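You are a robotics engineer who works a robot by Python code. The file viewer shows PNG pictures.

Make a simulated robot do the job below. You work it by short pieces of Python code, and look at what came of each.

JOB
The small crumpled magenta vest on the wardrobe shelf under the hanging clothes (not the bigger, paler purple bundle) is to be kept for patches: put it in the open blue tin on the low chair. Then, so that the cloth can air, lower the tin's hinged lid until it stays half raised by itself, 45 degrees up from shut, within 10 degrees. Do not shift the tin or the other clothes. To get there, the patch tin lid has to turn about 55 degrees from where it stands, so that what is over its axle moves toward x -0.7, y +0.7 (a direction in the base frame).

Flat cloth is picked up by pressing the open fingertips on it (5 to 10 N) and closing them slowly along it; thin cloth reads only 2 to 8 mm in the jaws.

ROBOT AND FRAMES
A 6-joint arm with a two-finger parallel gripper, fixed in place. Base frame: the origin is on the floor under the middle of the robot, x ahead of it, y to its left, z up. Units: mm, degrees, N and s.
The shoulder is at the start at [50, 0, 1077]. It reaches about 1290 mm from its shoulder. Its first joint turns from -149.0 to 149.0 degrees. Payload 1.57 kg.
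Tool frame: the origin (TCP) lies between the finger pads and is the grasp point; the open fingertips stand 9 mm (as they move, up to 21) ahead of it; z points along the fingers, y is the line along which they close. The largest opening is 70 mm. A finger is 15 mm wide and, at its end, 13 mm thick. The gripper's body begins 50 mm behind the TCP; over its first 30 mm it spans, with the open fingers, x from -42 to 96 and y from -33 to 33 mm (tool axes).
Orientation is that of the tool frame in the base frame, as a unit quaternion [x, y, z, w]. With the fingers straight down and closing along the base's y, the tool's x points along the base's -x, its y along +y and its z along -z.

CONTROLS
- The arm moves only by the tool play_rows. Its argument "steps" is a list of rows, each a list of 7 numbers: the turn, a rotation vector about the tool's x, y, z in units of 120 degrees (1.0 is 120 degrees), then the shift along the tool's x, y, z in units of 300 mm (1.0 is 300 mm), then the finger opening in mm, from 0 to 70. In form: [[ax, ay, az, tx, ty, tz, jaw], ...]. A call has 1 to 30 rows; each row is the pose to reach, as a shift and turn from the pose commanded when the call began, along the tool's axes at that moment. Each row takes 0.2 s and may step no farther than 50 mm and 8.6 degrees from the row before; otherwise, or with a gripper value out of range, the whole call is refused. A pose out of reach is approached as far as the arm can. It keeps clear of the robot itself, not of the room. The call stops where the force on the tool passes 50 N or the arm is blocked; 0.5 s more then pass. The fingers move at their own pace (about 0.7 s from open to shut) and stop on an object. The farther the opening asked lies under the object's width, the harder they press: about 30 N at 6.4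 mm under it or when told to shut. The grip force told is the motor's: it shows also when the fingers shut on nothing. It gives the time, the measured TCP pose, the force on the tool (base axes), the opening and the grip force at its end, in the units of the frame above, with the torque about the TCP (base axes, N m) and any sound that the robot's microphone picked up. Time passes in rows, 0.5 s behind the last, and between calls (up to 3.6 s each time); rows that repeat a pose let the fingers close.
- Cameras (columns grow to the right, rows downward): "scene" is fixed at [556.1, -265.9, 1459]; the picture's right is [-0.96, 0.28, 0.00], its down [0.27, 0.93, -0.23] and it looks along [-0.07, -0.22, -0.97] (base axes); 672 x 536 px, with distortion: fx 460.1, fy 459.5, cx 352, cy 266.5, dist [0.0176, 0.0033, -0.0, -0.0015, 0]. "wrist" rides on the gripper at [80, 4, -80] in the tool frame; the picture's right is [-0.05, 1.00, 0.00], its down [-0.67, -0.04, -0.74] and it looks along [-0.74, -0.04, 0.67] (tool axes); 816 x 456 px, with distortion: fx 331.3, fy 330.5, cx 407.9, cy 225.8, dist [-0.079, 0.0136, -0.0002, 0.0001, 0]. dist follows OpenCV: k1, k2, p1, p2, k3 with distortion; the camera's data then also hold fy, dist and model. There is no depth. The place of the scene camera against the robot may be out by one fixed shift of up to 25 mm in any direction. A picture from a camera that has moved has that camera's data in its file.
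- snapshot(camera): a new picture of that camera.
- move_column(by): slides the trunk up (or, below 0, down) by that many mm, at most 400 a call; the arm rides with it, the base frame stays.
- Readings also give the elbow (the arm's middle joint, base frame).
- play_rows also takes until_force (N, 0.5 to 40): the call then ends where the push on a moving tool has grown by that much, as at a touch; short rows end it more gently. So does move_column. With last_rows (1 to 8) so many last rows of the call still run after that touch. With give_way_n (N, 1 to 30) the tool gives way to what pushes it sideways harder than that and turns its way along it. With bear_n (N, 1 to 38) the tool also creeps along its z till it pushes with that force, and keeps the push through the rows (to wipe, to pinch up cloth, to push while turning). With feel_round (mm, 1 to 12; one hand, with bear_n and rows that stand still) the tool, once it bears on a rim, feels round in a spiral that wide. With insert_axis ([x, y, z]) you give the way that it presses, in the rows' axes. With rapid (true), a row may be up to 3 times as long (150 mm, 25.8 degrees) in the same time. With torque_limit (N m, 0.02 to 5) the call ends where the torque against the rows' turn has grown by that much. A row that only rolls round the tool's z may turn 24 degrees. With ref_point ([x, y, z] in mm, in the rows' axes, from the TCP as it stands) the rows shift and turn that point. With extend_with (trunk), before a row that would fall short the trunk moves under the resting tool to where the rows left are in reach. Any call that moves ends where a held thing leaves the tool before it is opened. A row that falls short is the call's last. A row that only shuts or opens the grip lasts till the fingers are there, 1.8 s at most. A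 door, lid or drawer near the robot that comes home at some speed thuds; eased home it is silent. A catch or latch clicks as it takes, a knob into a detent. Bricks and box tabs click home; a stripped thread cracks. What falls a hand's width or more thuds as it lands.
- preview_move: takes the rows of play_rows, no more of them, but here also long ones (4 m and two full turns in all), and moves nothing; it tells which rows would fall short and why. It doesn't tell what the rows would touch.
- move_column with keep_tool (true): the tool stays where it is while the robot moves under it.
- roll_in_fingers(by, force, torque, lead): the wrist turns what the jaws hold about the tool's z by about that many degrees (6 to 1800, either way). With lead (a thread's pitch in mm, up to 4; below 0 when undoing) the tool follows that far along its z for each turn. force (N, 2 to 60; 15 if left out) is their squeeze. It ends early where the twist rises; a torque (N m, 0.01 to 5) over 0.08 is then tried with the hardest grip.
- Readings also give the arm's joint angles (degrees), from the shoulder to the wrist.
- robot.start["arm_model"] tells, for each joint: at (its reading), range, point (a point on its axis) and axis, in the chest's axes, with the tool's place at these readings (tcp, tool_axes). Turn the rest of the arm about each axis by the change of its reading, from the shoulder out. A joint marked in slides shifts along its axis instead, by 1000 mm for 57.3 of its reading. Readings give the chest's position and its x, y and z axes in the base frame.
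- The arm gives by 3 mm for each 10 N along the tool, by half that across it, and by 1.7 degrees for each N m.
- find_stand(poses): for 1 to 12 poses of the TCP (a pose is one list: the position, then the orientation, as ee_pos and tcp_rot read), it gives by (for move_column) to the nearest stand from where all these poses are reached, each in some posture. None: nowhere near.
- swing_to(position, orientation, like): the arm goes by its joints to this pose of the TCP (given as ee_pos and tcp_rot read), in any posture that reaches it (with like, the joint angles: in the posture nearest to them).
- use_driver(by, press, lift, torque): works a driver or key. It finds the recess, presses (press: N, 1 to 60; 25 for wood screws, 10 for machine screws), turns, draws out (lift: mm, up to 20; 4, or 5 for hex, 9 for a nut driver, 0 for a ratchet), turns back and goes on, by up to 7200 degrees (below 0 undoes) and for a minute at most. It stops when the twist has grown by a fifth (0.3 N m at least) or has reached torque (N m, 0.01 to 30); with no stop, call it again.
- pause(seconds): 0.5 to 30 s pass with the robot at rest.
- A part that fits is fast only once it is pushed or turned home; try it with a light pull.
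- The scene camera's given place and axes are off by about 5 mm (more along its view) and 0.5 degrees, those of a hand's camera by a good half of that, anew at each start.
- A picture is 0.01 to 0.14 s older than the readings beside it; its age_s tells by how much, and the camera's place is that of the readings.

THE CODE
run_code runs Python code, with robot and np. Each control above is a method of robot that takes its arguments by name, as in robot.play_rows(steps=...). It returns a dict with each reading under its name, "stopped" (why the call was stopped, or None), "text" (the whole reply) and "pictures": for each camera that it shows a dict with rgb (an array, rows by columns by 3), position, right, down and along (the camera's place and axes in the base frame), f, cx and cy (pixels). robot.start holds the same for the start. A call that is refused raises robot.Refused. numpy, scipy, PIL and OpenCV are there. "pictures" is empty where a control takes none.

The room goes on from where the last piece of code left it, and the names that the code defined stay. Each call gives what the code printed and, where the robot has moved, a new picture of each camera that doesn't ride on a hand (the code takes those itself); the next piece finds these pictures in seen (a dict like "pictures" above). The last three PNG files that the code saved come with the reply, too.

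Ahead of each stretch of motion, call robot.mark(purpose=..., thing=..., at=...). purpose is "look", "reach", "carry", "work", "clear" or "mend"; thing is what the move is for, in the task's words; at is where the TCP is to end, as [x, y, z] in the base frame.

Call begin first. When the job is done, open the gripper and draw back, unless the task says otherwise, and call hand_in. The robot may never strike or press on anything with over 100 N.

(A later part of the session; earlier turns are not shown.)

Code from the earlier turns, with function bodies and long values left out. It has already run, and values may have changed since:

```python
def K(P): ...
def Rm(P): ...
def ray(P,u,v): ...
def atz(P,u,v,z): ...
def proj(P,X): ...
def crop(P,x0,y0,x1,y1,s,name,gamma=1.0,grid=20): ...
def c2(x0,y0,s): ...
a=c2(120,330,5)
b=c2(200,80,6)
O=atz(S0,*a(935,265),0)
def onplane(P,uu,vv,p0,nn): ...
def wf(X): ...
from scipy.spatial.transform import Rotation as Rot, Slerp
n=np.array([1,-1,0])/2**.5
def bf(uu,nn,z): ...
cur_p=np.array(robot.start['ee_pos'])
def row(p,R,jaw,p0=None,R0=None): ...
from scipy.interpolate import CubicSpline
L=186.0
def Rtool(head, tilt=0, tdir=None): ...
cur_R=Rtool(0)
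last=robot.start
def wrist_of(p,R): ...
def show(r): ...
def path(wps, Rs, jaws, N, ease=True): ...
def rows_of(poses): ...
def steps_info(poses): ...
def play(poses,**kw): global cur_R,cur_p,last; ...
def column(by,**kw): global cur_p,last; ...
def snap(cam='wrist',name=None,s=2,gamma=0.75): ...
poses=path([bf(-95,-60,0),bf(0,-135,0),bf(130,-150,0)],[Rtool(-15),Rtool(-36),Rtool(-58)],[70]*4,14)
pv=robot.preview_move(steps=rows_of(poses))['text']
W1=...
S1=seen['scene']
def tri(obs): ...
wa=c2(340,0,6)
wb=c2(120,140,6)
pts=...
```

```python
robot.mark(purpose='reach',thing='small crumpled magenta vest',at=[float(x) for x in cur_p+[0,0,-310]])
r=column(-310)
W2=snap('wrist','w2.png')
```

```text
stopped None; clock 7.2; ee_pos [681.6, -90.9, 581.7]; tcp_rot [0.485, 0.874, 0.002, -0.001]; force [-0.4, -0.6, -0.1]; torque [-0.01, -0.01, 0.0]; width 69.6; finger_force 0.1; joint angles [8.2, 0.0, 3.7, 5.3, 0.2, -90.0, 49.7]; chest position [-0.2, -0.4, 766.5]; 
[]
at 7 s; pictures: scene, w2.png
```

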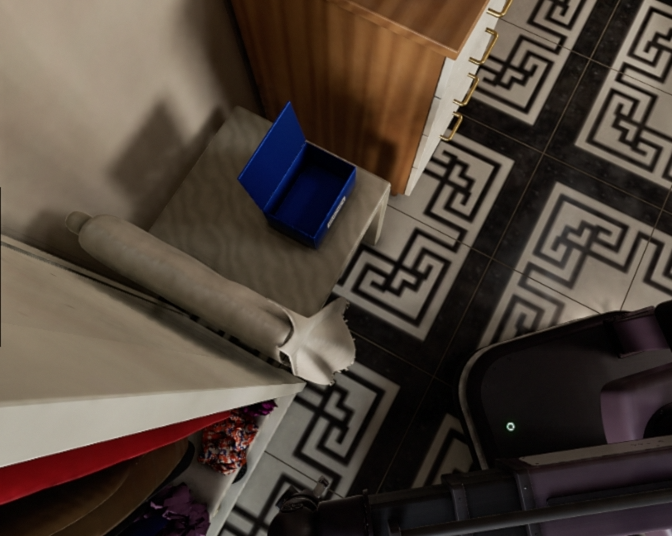

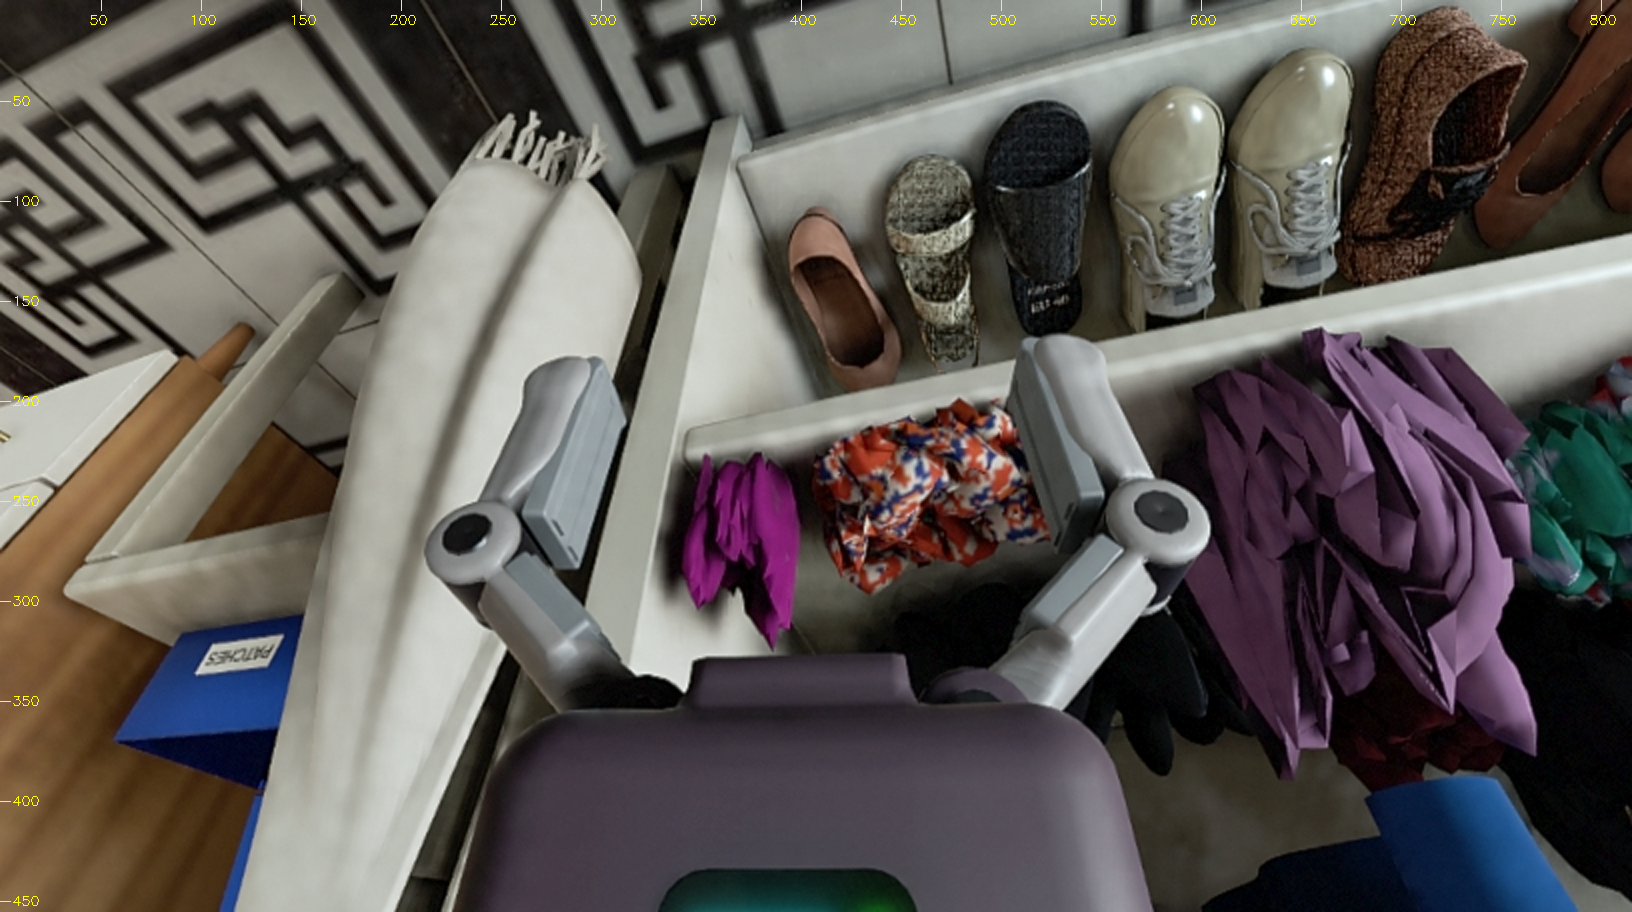

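```python
crop(W2,300,190,460,340,8,'a.png',0.7)
crop(W1,350,65,440,150,14,'b.png',0.7,grid=10)
crop(W2,20,220,180,456,5,'c.png',0.7)
```

```text
at 7 s; pictures: a.png, b.png, c.png
```

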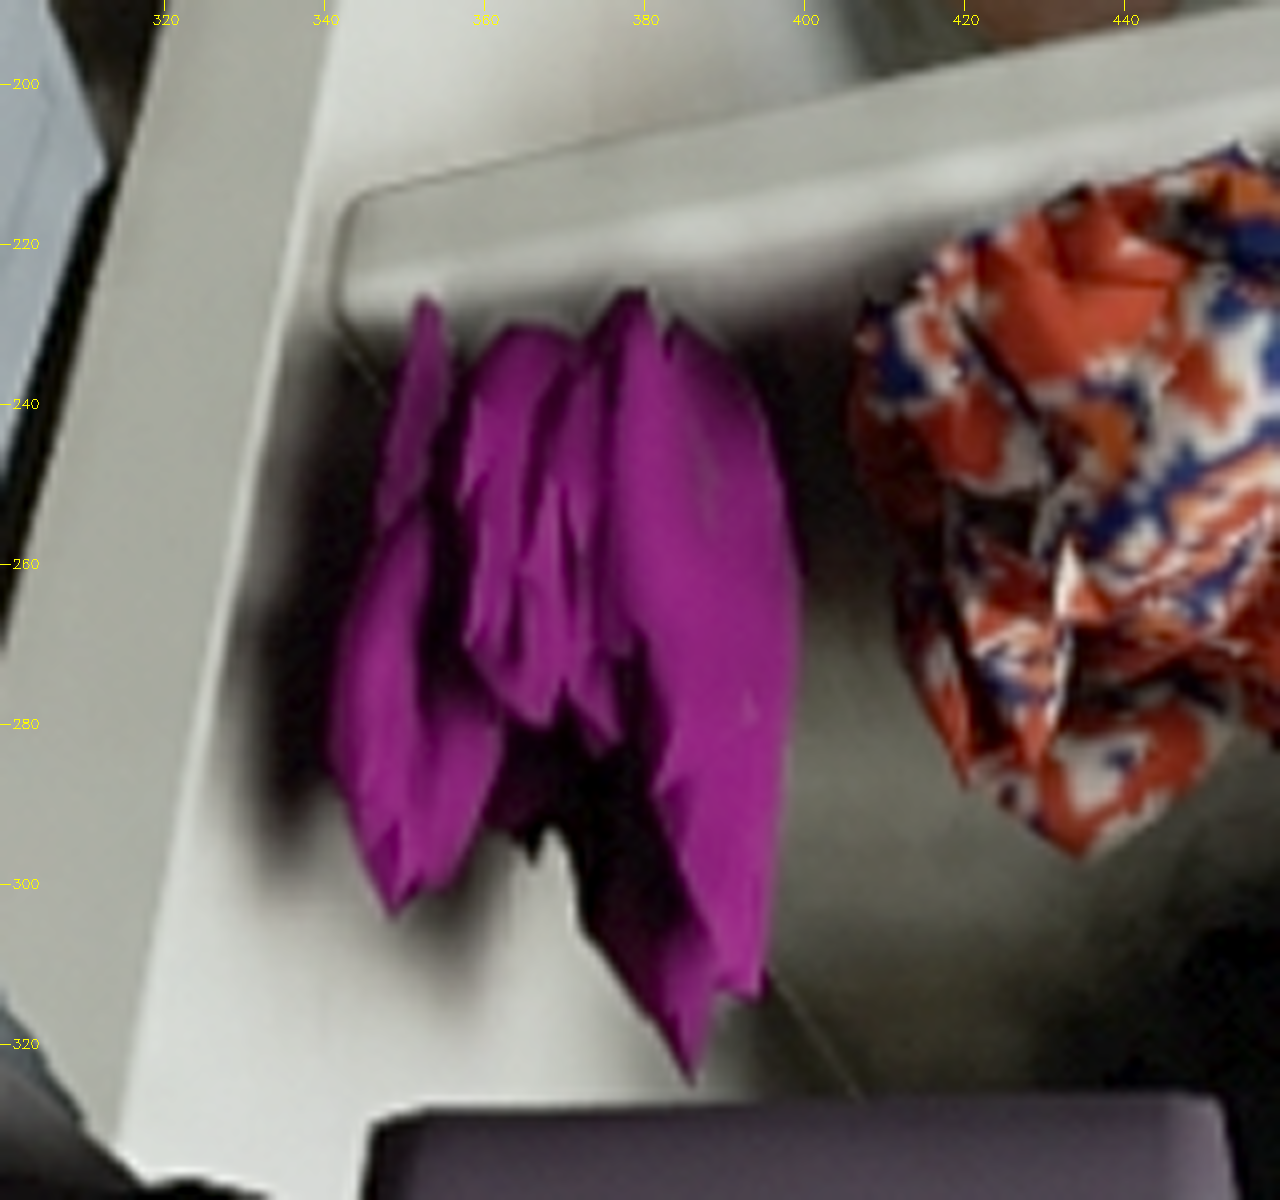

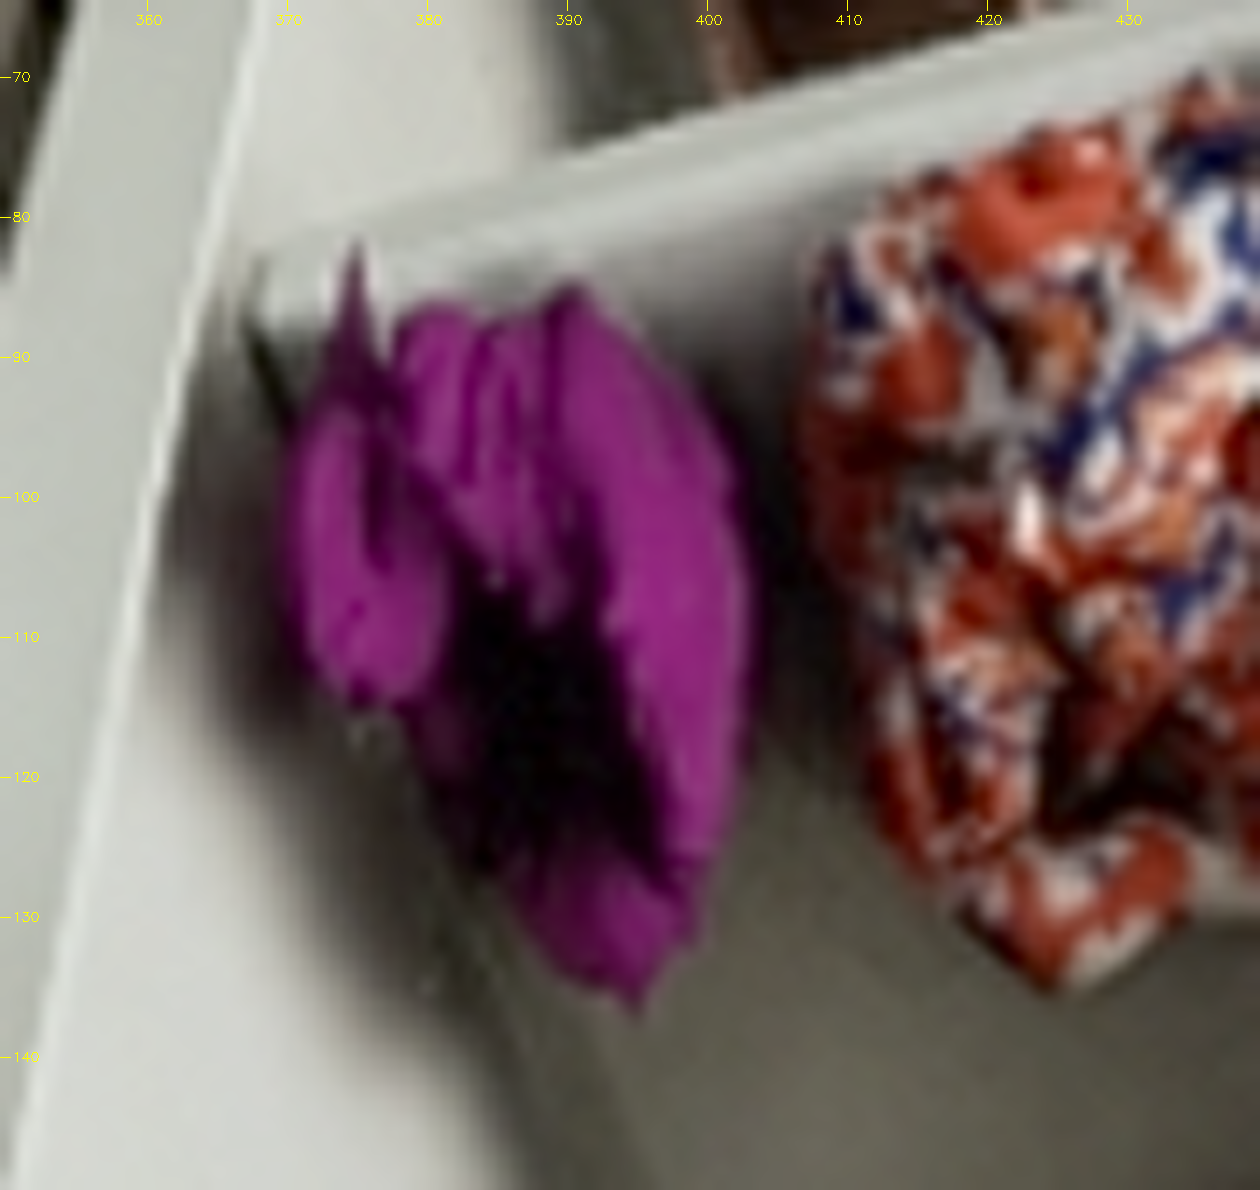

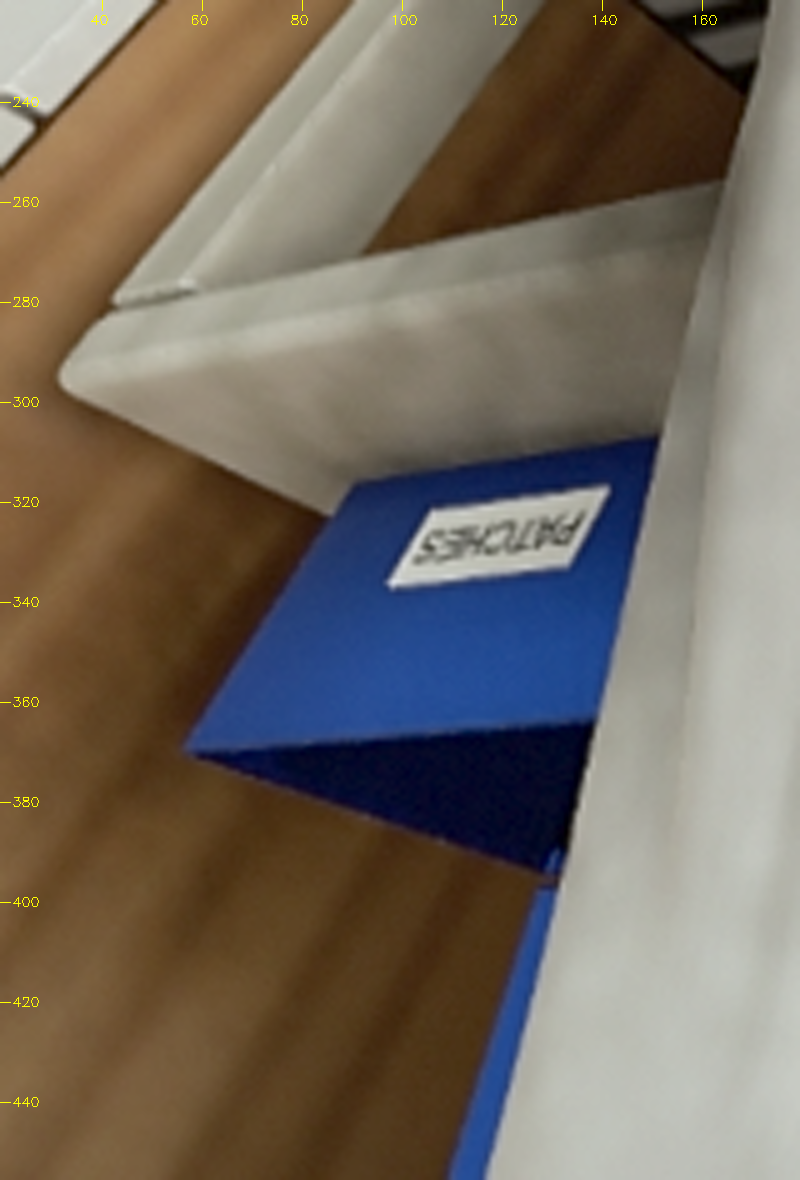

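```python
p2=c2(300,190,8); p1=c2(350,65,14); pc=c2(20,220,5); full=c2(0,0,2)
pts={'shelf corner top':(p1(250,305),p2(338,295)),'spike':(p1(358,240),p2(428,295)),'front2':(p1(570,287),p2(632,292)),'front1':(p1(440,305),p2(525,325)),
'top back':(p1(637,1015),p2(692,1083)),'top right':(p1(695,880),p2(755,995)),'top left':(p1(350,670),p2(395,915)),'right side':(p1(750,600),p2(805,580)),
'mid':(p1(545,620),p2(610,745)),'mid2':(p1(495,560),p2(540,725)),'back low':(p1(480,880),p2(532,865)),
'pat left':(p1(825,245),p2(870,300)),'pat left2':(p1(795,440),p2(848,420)),'pat back':(p1(1050,995),p2(1078,858)),'pat white':(p1(1027,490),p2(1070,540)),'pat top':(p1(1200,75),p2(1238,145)),
'tin front far':(wb(212,475),pc(185,750)),'hinge far':(wb(468,692),pc(540,880)),'chair corner':(wb(97,182),pc(60,378)),'tin bottom far':(wb(328,303),pc(355,483)),
'panel foot out':(wa(178,88),full(711,121)),'panel foot in':(wa(243,68),full(743,114)),'plinth':(wa(243,155),full(738,160)),'blue hem':(full(1118,280),full(1367,797))}
for k,(s,w) in pts.items():
    X,e=tri([(W1,s),(W2,w)]); print(k,X.round(),wf(X).round(),e)
# panel's inner front edge (vertical line) in both
for P,ps in ((W1,[p1(265,10),p1(10,1180)]),(W2,[p2(335,10),p2(115,1150)])):
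    print([wf(onplane(P,*p,O-8*n,n)).round() for p in ps])
for dn in (0,20,40,60): print(dn,[wf(onplane(W1,*full(*p),O+dn*n,n)).round() for p in [(722,405),(778,395),(900,420),(950,350)]])
```

```text
shelf corner top [ 703. -270.  438.] [ 19.  -8. 438.] [array([0.5, 0.1]), array([-0.8, -0.2])]
spike [ 709. -251.  450.] [ 37. -16. 450.] [array([0.4, 0.1]), array([-0.7, -0.1])]
front2 [ 735. -248.  440.] [ 57.  -0. 440.] [array([0.3, 0. ]), array([-0.5, -0.1])]
front1 [ 723. -255.  446.] [ 43.  -4. 446.] [array([0.9, 0.1]), array([-1.6, -0.2])]
top back [ 765. -284.  524.] [ 52.  46. 524.] [array([0.2, 0. ]), array([-0.4, -0. ])]
top right [ 764. -268.  520.] [ 63.  34. 520.] [array([0.6, 0. ]), array([-1., -0.])]
top left [ 718. -260.  525.] [ 37.  -3. 525.] [array([0.3, 0. ]), array([-0.5, -0.1])]
right side [ 766. -262.  465.] [ 70.  32. 465.] [array([0.4, 0. ]), array([-0.6, -0. ])]
mid [ 740. -258.  499.] [ 53.  10. 499.] [array([0.7, 0.1]), array([-1.1, -0.1])]
mid2 [ 730. -253.  502.] [ 50.   0. 502.] [array([0., 0.]), array([-0.1, -0. ])]
back low [ 747. -294.  495.] [ 33.  41. 495.] [array([-0.4, -0. ]), array([0.7, 0. ])]
pat left [ 756. -226.  450.] [ 88.  -1. 450.] [array([ 0.2, -0. ]), array([-0.3, -0. ])]
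pat left2 [ 765. -249.  449.] [ 78.  22. 449.] [array([0.4, 0. ]), array([-0.7, -0. ])]
pat back [ 820. -284.  479.] [ 92.  85. 479.] [array([ 0.3, -0. ]), array([-0.5,  0. ])]
pat white [ 786. -231.  472.] [105.  24. 472.] [array([ 0.4, -0. ]), array([-0.7,  0. ])]
pat top [ 786. -191.  440.] [134.  -4. 440.] [array([ 0.3, -0.1]), array([-0.6,  0. ])]
tin front far [ 411. -700.  517.] [-491.   90.  517.] [array([0.2, 0.1]), array([-0.4, -0.1])]
hinge far [ 502. -787.  520.] [-489.  216.  520.] [array([-0.1, -0.1]), array([0.2, 0.1])]
chair corner [ 328. -681.  423.] [-537.   18.  423.] [array([0.1, 0. ]), array([-0.1, -0. ])]
tin bottom far [ 411. -699.  429.] [-491.   89.  429.] [array([0.2, 0.1]), array([-0.3, -0.1])]
panel foot out [ 676. -291.   -4.] [-15. -12.  -4.] [array([ 0., -0.]), array([-0. , -0.1])]
panel foot in [ 698. -269.    1.] [ 17. -12.   1.] [array([0.6, 0.2]), array([-0.8, -0.3])]
plinth [ 707. -280.   74.] [15.  2. 74.] [array([-0.1, -0. ]), array([ 0.1, -0. ])]
blue hem [ 928. -136.  607.] [272.  57. 607.] [array([-1.1,  0.6]), array([ 2.4, -0.4])]
[array([ 12.,  -8., 345.]), array([ 11.,  -8., 613.])]
[array([ 12.,  -8., 382.]), array([ 12.,  -8., 550.])]
0 [array([ 32.,  -0., 711.]), array([ 65.,  -0., 713.]), array([127.,   0., 749.]), array([157.,   0., 706.])]
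20 [array([ 22.,  20., 688.]), array([ 57.,  20., 690.]), array([125.,  20., 729.]), array([158.,  20., 683.])]
40 [array([ 11.,  40., 665.]), array([ 49.,  40., 667.]), array([123.,  40., 710.]), array([158.,  40., 660.])]
60 [array([  1.,  60., 642.]), array([ 42.,  60., 644.]), array([121.,  60., 690.]), array([159.,  60., 636.])]
at 7 s; pictures: none, as the robot has not moved
```

```python
def toolcam(P,r):
    R=Rot.from_quat(r['tcp_rot']);p=np.array(r['ee_pos']);Q=dict(P)
    Q['position']=R.inv().apply(np.array(P['position'])-p)
    for k in('right','down','along'):Q[k]=R.inv().apply(P[k])
    return Q
T=toolcam(W2,last); print(T['position'],T['along'])
crop(W2,200,160,340,370,6,'a.png',0.7); crop(W2,490,150,630,370,6,'b.png',0.7)
ex=np.array([1,0,0.])
for nm,p in {'L tip in':(603,360),'L tip out':(530,378),'L pad base':(578,568),'L knuckle out':(425,545),'L knuckle c':(466,535),'R tip in':(1022,340),'R tip out':(1103,355),'R knuckle out':(1210,520),'R knuckle c':(1162,510),'R pad base':(1060,552),'L link':(560,705),'R link':(1070,700)}.items():
    print(nm,[onplane(T,*full(*p),ex*x,ex).round(1) for x in (7.5,11)])
```

```text
[ 81.59534824   3.99431932 -78.28949201] [-0.74518872 -0.03904037  0.66565724]
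L tip in [array([  7.5, -38. ,  11.8]), array([ 11. , -36. ,   7.6])]
L tip out [array([  7.5, -50.4,   7.9]), array([ 11. , -47.8,   3.8])]
L pad base [array([  7.5, -32. , -31.4]), array([ 11. , -30.3, -33.6])]
L knuckle out [array([  7.5, -55.8, -27.2]), array([ 11. , -52.9, -29.6])]
L knuckle c [array([  7.5, -50.1, -25.6]), array([ 11. , -47.5, -28. ])]
R tip in [array([ 7.5, 36. , 12.6]), array([11. , 34.5,  8.3])]
R tip out [array([ 7.5, 48.8,  7.9]), array([11. , 46.7,  3.8])]
R knuckle out [array([  7.5,  53.6, -26.9]), array([ 11. ,  51.3, -29.4])]
R knuckle c [array([  7.5,  47.6, -24.9]), array([ 11. ,  45.5, -27.5])]
R pad base [array([  7.5,  31.9, -31.1]), array([ 11. ,  30.6, -33.3])]
L link [array([  7.5, -29.8, -50.1]), array([ 11. , -28.2, -51.5])]
R link [array([  7.5,  28.5, -50.7]), array([ 11. ,  27.4, -52. ])]
at 7 s; pictures: a.png, b.png
```

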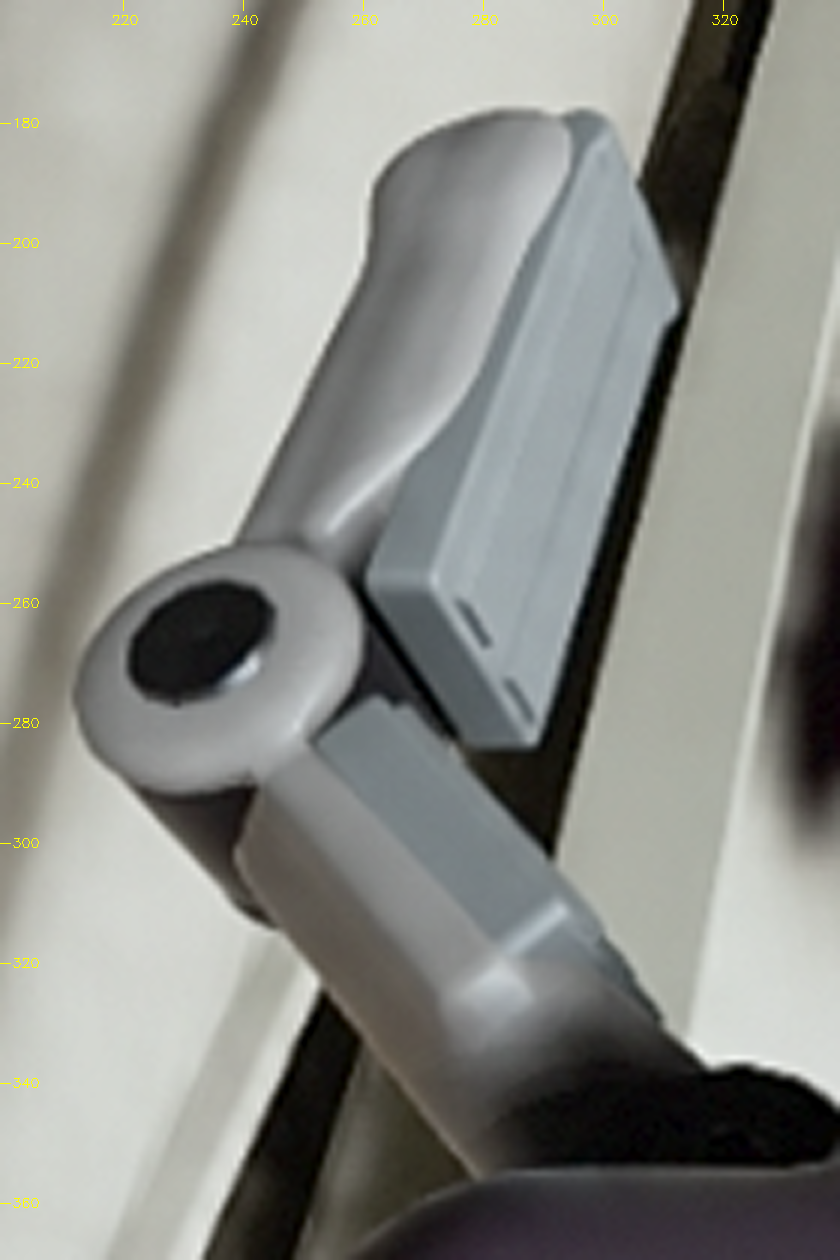

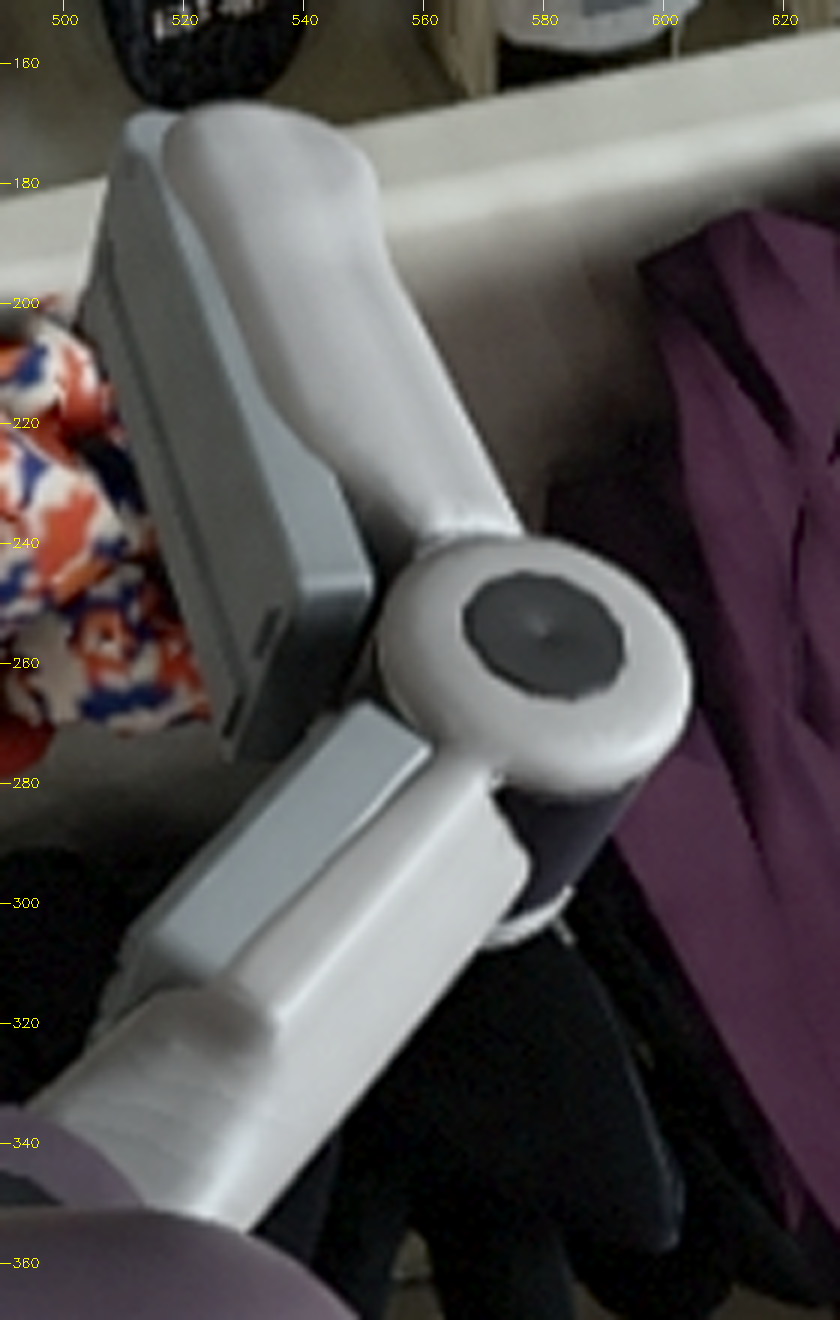

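```python
Rg=Rtool(-54,62)
pre=bf(66,-50,489)
wg=wrist_of(pre,Rg); w0=wrist_of(cur_p,cur_R); dz=wg[2]-w0[2]; print(wf(wg),dz)
poses=path([wg],[Rg],[70,52],11)
print(steps_info(poses)); print([wf(p).round() for p,_,_ in poses])
pv=robot.preview_move(steps=rows_of(poses))['text']; print(pv)
if pv.startswith('every'):
    robot.mark(purpose='reach',thing='small crumpled magenta vest',at=[float(x) for x in pre])
    r=play(poses)
    if r['stopped'] is None:
        r=column(dz)
    print(wf(np.array(r['ee_pos'])))
    W3=snap('wrist','w3.png')
```

```text
[  91.69095879 -212.20632997  576.32171068] -190.77828932182422
(np.float64(19.065591193710794), np.float64(7.243478005058336))
[array([ 126., -142.,  581.]), array([ 120., -132.,  583.]), array([ 113., -120.,  586.]), array([ 106., -107.,  593.]), array([ 98., -93., 602.]), array([ 90., -81., 614.]), array([ 83., -70., 628.]), array([ 77., -62., 643.]), array([ 72., -56., 658.]), array([ 69., -52., 670.]), array([ 66., -50., 680.])]
every row is in reach
stopped None; clock 10.0; ee_pos [705.4, -205.5, 679.9]; tcp_rot [0.388, 0.766, -0.232, 0.457]; force [-0.8, 0.4, 0.5]; torque [-0.03, 0.03, -0.02]; width 51.9; finger_force 0.0; joint angles [7.5, 0.0, 1.6, 3.2, -53.4, -52.5, 65.6]; chest position [-1.2, 0.5, 768.1]; 
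["joints allow a turn about the tool's z of: [100.0, -230.0]"]
stopped None; clock 12.7; ee_pos [704.9, -206.5, 490.1]; tcp_rot [0.388, 0.766, -0.232, 0.457]; force [0.1, -0.1, -0.5]; torque [-0.01, 0.01, 0.0]; width 51.9; finger_force 0.1; joint angles [7.6, 0.0, 1.6, 3.2, -53.3, -52.5, 65.5]; chest position [-0.9, -0.2, 578.4]; 
[]
[ 65.19266973 -51.02562213 490.1       ]
at 13 s; pictures: scene, w3.png
```

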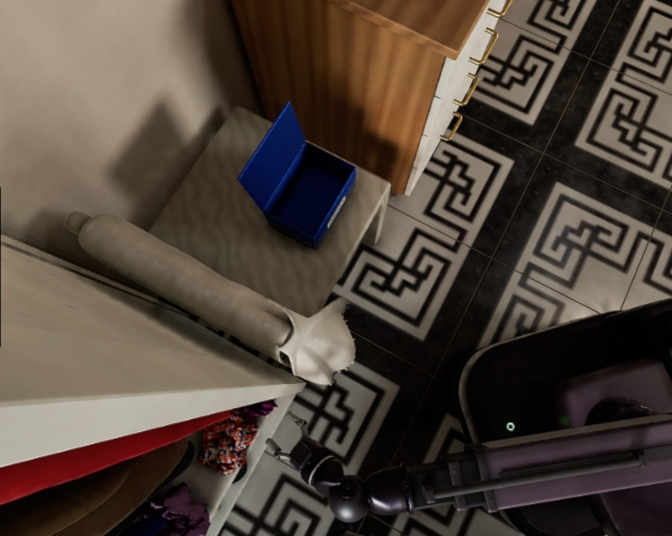

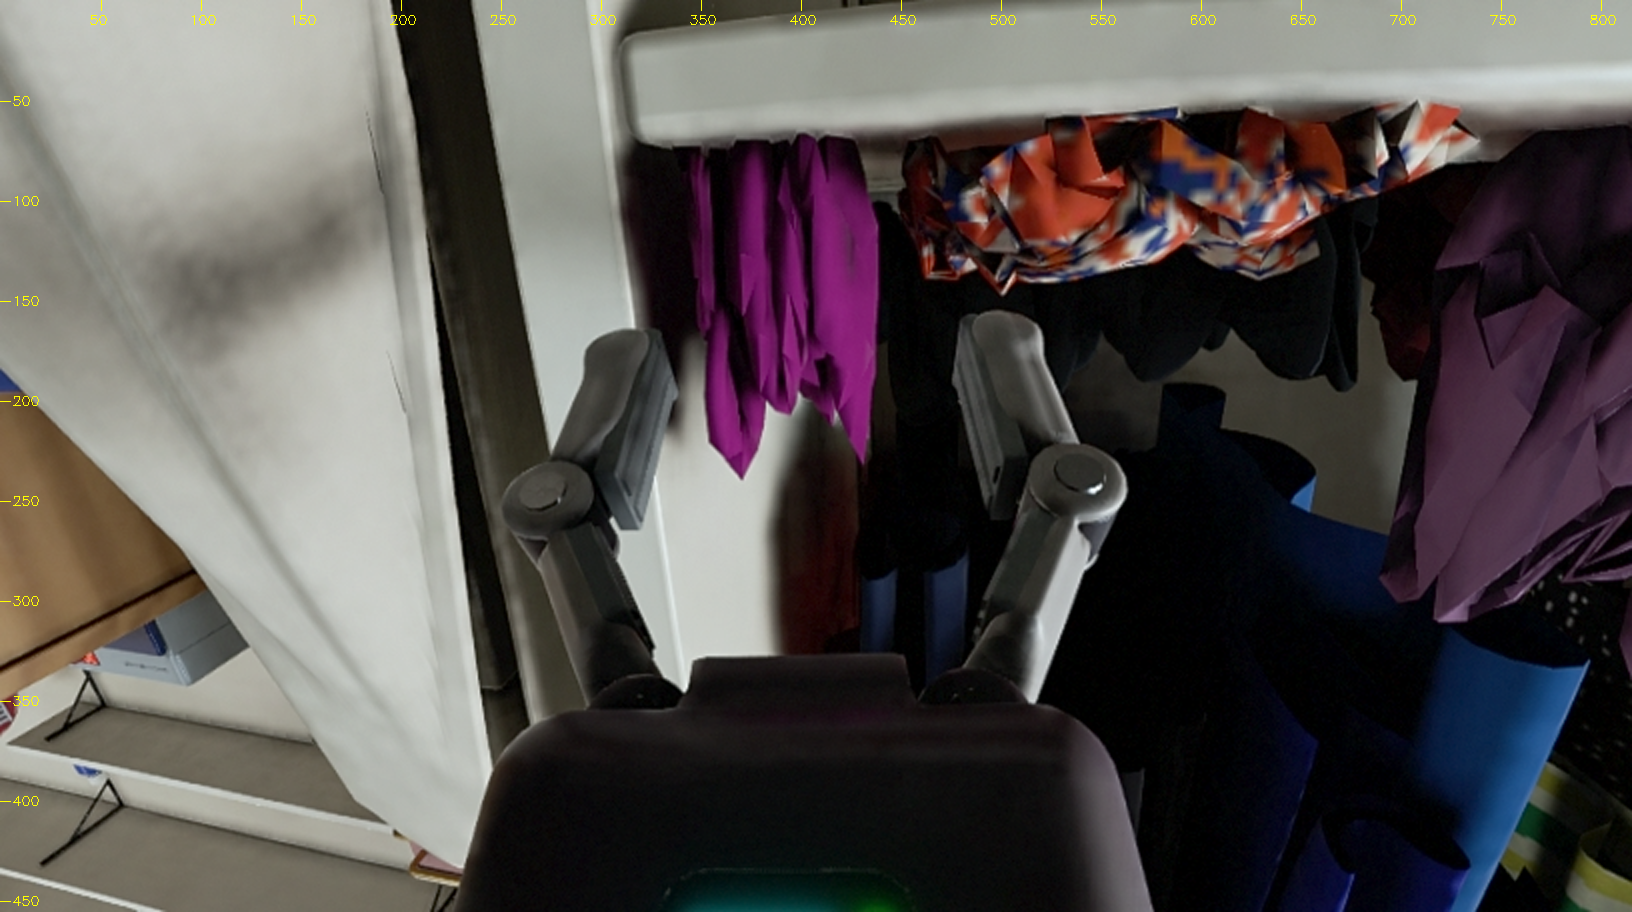

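```python
crop(W3,280,0,480,260,5,'a.png',0.6)
pts={'top left':(p2(395,915),full(742,479)),'top back':(p2(692,1083),full(864,463)),'mid2':(p2(540,725),full(787,413)),'front2':(p2(632,292),full(806,134)),'shelf corner':(p2(338,295),full(632,128)),'pat back':(p2(1078,858),full(928,278)),'pat white':(p2(1070,540),full(1003,294))}
for k,(s,w) in pts.items():
    X,e=tri([(W2,s),(W3,w)]); print(k,wf(X).round(1),e)
for dn in (-14,-10):
    print('panel edge',[wf(onplane(W3,*full(*p),O+dn*n,n)).round(1) for p in [(590,10),(632,300),(686,670)]],[wf(onplane(W3,*full(*p),O+dn*n,n)).round(1) for p in [(475,10),(530,340)]])
for dn in (-10,0,15,30,45):
    print(dn,'left',[wf(onplane(W3,*full(*p),O+dn*n,n)).round(1) for p in [(690,200),(700,330),(710,440)]],'right',[wf(onplane(W3,*full(*p),O+dn*n,n)).round(1) for p in [(878,230),(877,350)]])
```

```text
top left [ 34.    1.6 522.4] [array([-0.6,  0. ]), array([ 1. , -0.3])]
top back [ 60.3  32.8 530.1] [array([ 2.9, -0.8]), array([-4.1,  1.2])]
mid2 [ 49.   -0.8 502.8] [array([-1.5,  0.2]), array([ 2.5, -0.7])]
front2 [ 55.8   2.2 438.1] [array([-0.3,  0.1]), array([ 0.8, -0.3])]
shelf corner [ 17.5  -4.3 434.4] [array([-0.8, -0. ]), array([ 1.7, -0.4])]
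pat back [ 86.3  89.5 477.6] [array([-4.8,  1.7]), array([ 7.7, -2.2])]
pat white [104.   19.  476.2] [array([-2.7,  1.3]), array([ 5.5, -1.8])]
panel edge [array([ 14.6, -14. , 412.4]), array([ 16.1, -14. , 472.2]), array([ 16.6, -14. , 575.2])] [array([-12.3, -14. , 408.9]), array([-12.3, -14. , 480.8])]
panel edge [array([ 12.6, -10. , 411.1]), array([ 14.1, -10. , 472.7]), array([ 14.7, -10. , 578.5])] [array([-15. , -10. , 407.6]), array([-15. , -10. , 481.5])]
-10 left [array([ 31. , -10. , 451.2]), array([ 30.3, -10. , 480.2]), array([ 29.9, -10. , 507.5])] right [array([ 72.4, -10. , 459.6]), array([ 71.7, -10. , 485.5])]
0 left [array([ 27.3,   0. , 450.9]), array([ 26.5,  -0. , 481.8]), array([ 26.1,   0. , 511. ])] right [array([ 71.5,  -0. , 459.8]), array([ 70.7,   0. , 487.5])]
15 left [array([ 21.7,  15. , 450.4]), array([ 20.9,  15. , 484.2]), array([ 20.4,  15. , 516.2])] right [array([ 70.1,  15. , 460.1]), array([ 69.2,  15. , 490.4])]
30 left [array([ 16.1,  30. , 449.8]), array([ 15.2,  30. , 486.7]), array([ 14.7,  30. , 521.4])] right [array([ 68.7,  30. , 460.4]), array([ 67.8,  30. , 493.4])]
45 left [array([ 10.5,  45. , 449.3]), array([  9.5,  45. , 489.1]), array([  9. ,  45. , 526.6])] right [array([ 67.3,  45. , 460.7]), array([ 66.3,  45. , 496.4])]
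at 13 s; pictures: a.png
```

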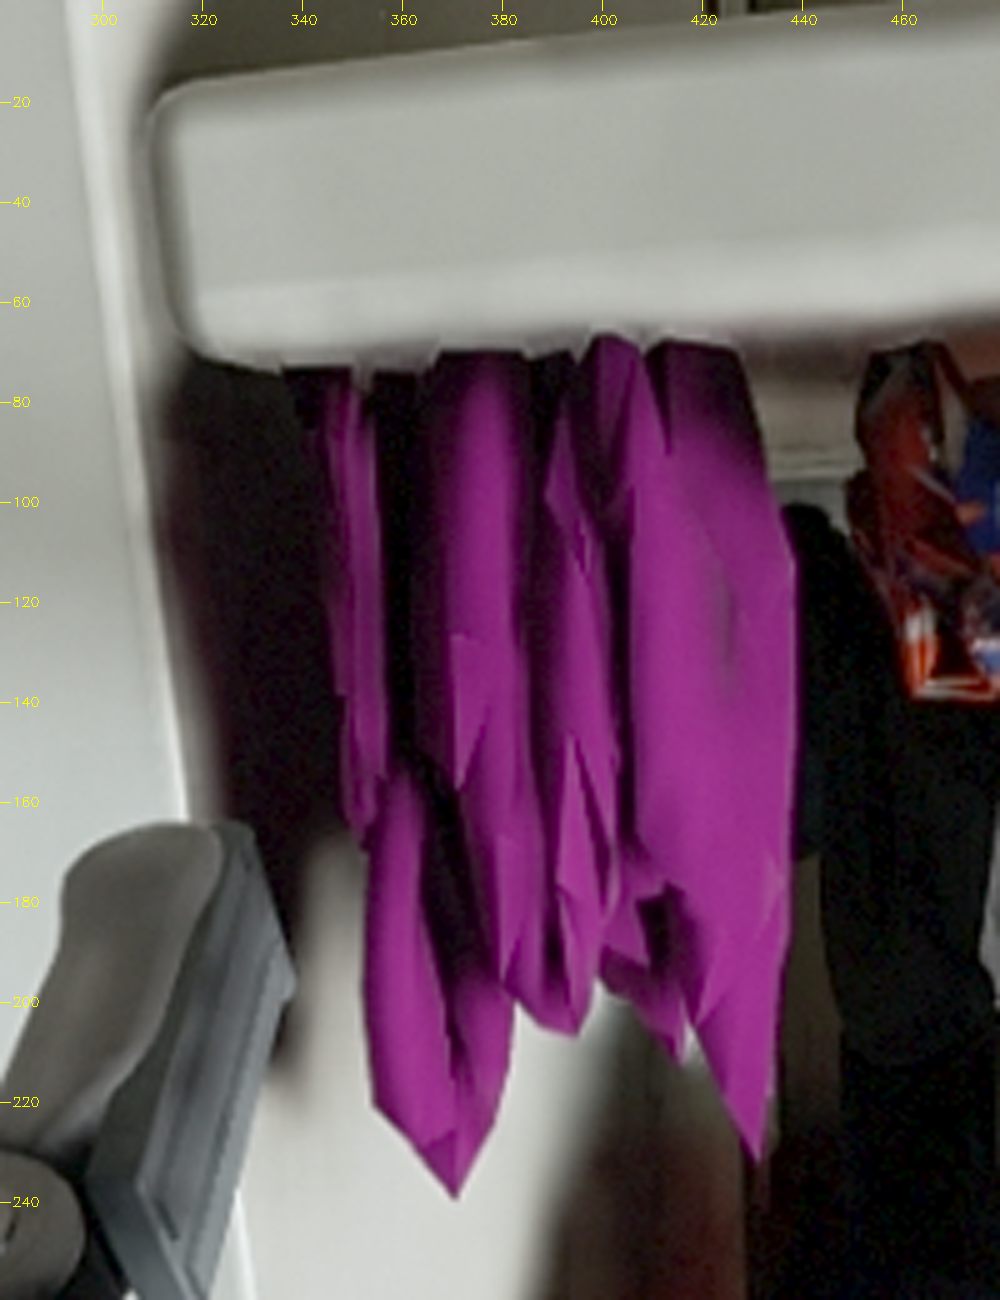

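```python
def lin(p,N,jaw0,jaw1=None,R=None):
    R=cur_R if R is None else R
    return path([wrist_of(p,R)],[R],[jaw0,jaw0 if jaw1 is None else jaw1],N)
tg=bf(58.5,-27,cur_p[2])
poses=lin(tg,3,52)
robot.mark(purpose='reach',thing='small crumpled magenta vest',at=[float(x) for x in bf(58.5,18,cur_p[2])])
r=play(poses,until_force=4)
print(wf(np.array(r['ee_pos'])),wf(cur_p))
W4=snap('wrist','w4.png'); crop(W4,240,0,520,300,4,'a.png',0.6)
```

```text
stopped None; clock 14.0; ee_pos [716.9, -228.0, 489.4]; tcp_rot [0.389, 0.766, -0.233, 0.456]; force [0.7, 0.3, 0.1]; torque [-0.03, 0.02, -0.01]; width 51.9; finger_force 0.0; joint angles [9.6, 0.0, 2.1, 3.6, -52.3, -50.9, 64.0]; chest position [-0.9, -0.2, 578.4]; 
["joints allow a turn about the tool's z of: [100.0, -230.0]"]
[ 58.47515531 -27.33754496 489.4       ] [ 58.5 -27.  489. ]
at 14 s; pictures: scene, w4.png, a.png
```

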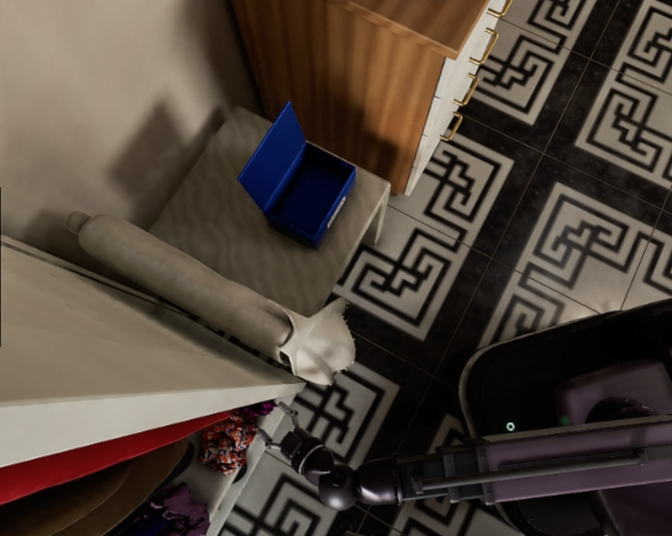

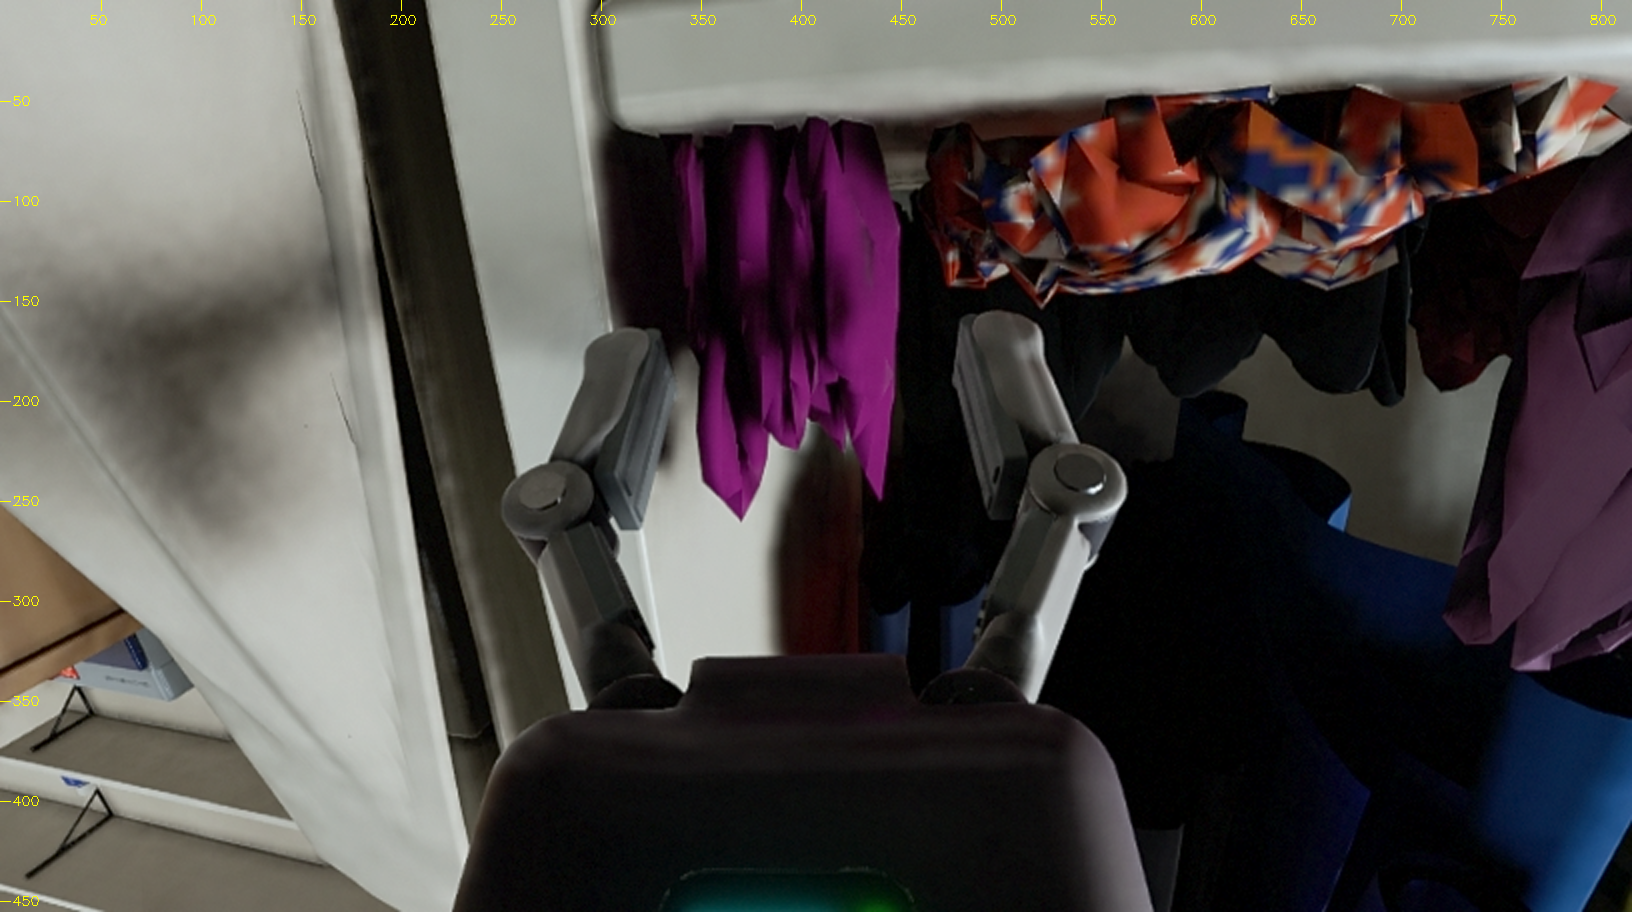

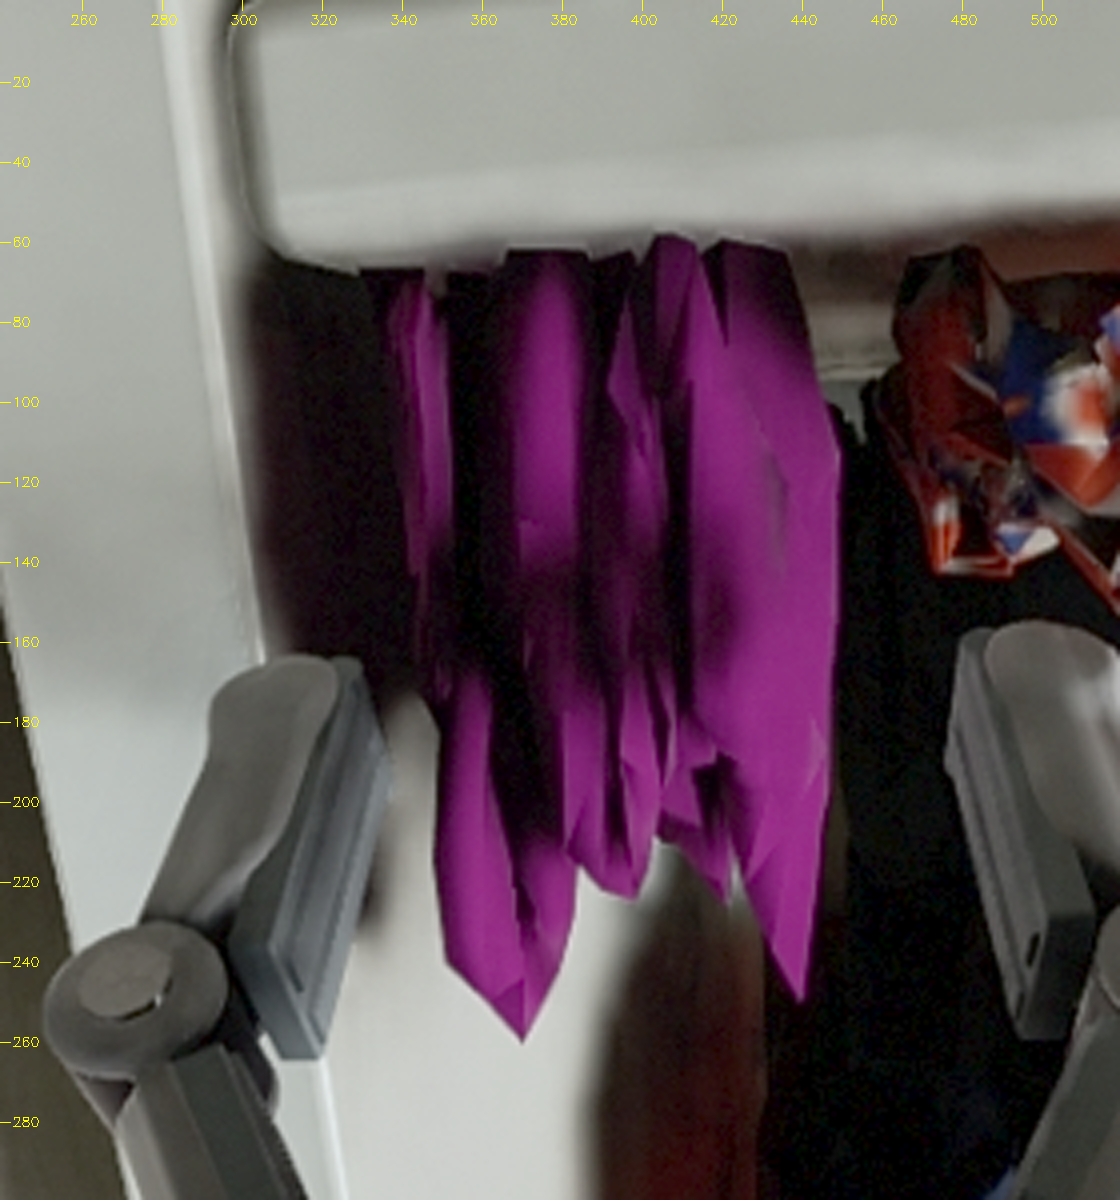

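```python
q=c2(240,0,4)
Rn=Rot.from_quat(last['tcp_rot']); pn=np.array(last['ee_pos']); xt=Rn.apply([1,0,0])
for nm,p,x in [('tip outer',(208,715),5),('tip outer',(208,715),7.5),('pad in front',(358,662),7.5),('pad in back',(390,752),-7.5),('pad base in',(325,1055),-7.5),('pad base front',(270,965),7.5),('knuckle out',(43,1020),7.5),('knuckle out',(43,1020),11)]:
    X=onplane(W4,*q(*p),pn+xt*x,xt); print(nm,wf(X).round(1),Rn.inv().apply(X-pn).round(1))
# vertical edges from W2,W3,W4 plan-view intersections
def vline(obs):
    A=[];bb=[]
    for P,p in obs:
        d=ray(P,*p);m=np.array([-d[1],d[0]]);m/=np.linalg.norm(m);A.append(m);bb.append(m@np.array(P['position'])[:2])
    xy=np.linalg.lstsq(np.array(A),np.array(bb),rcond=None)[0]
    return wf(np.r_[xy,0]).round(1),(np.array(A)@xy-bb).round(1)
for dn in (-16,-12,-8):
    print(dn,'panel',[wf(onplane(W4,*q(*p),O+dn*n,n)).round(1) for p in [(250,600),(268,600),(330,1100)]],'vest L',[wf(onplane(W4,*q(*p),O+dn*n,n)).round(1) for p in [(418,620),(437,860)]])
for k,obs in {'top left':[(W2,p2(395,915)),(W3,full(742,479)),(W4,q(523,1042))],'left corner':[(W2,p2(330,750)),(W3,c2(280,0,5)(373,1105)),(W4,q(447,962))],'left flap':[(W2,p2(378,535)),(W3,c2(280,0,5)(360,830)),(W4,q(440,700))],'mid2':[(W2,p2(540,725)),(W3,c2(280,0,5)(575,1035)),(W4,q(632,897))]}.items():
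    X,e=tri(obs);print(k,wf(X).round(1),e)
```

```text
tip outer [ 14.  -23.5 478. ] [  5.  -43.3  14.8]
tip outer [ 16.1 -27.2 477.3] [  7.5 -41.8  11.7]
pad in front [ 27.7 -19.5 474.2] [  7.5 -29.2  18.3]
pad in back [ 25.2  -8.7 485.2] [ -7.5 -30.   22.8]
pad base in [ 30.3 -41.6 503.3] [ -7.5 -30.1 -15.1]
pad base front [ 31.8 -50.8 491.3] [  7.5 -30.  -17.6]
knuckle out [ 16.5 -57.2 493.4] [  7.5 -46.1 -22.1]
knuckle out [ 19.5 -60.9 491.6] [ 11.  -43.7 -24.8]
-16 panel [array([ 15.9, -16. , 468.5]), array([ 17.7, -16. , 468.6]), array([ 16.5, -16. , 521.9])] vest L [array([ 32.6, -16. , 470.9]), array([ 31.9, -16. , 494.4])]
-12 panel [array([ 13.7, -12. , 469. ]), array([ 15.7, -12. , 469. ]), array([ 14.4, -12. , 524.2])] vest L [array([ 31. , -12. , 471.5]), array([ 30.3, -12. , 495.7])]
-8 panel [array([ 11.6,  -8. , 469.4]), array([ 13.6,  -8. , 469.5]), array([ 12.3,  -8. , 526.4])] vest L [array([ 29.4,  -8. , 472. ]), array([ 28.7,  -8. , 497.1])]
top left [ 33.7   1.5 522.5] [array([-1. ,  0.1]), array([ 0.4, -0.2]), array([ 1.2, -0.3])]
left corner [ 29.7  -9.8 507.9] [array([-0.6,  0. ]), array([ 0.2, -0.3]), array([0.9, 0.1])]
left flap [ 31.9 -10.3 480. ] [array([-0.7,  0. ]), array([ 0.9, -1.3]), array([0.3, 1.1])]
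mid2 [ 49.   -1.1 503.1] [array([-1.7,  0.3]), array([ 0.8, -0.5]), array([ 2.4, -0.4])]
at 14 s; pictures: none, as the robot has not moved
```

```python
z=cur_p[2]
poses=[(bf(uu,nn,z),cur_R,52.) for uu,nn in [(60.5,-23),(61,-16),(61,-8),(61,0),(61,8),(61,15)]]
robot.mark(purpose='reach',thing='small crumpled magenta vest',at=[float(x) for x in poses[-1][0]])
r=play(poses,until_force=4)
print(wf(np.array(r['ee_pos'])),wf(cur_p))
W5=snap('wrist','w5.png')
```

```text
stopped None; clock 16.1; ee_pos [749.2, -256.7, 488.7]; tcp_rot [0.388, 0.766, -0.232, 0.457]; force [-0.5, 0.5, -0.1]; torque [0.02, 0.01, -0.02]; width 51.9; finger_force 0.1; joint angles [11.6, 0.0, 3.1, 4.6, -51.2, -49.3, 62.3]; chest position [-0.9, -0.2, 578.4]; 
["joints allow a turn about the tool's z of: [110.0, -230.0]"]
[ 61.02073972  15.79596869 488.7       ] [ 61.  15. 489.]
at 16 s; pictures: scene, w5.png
```

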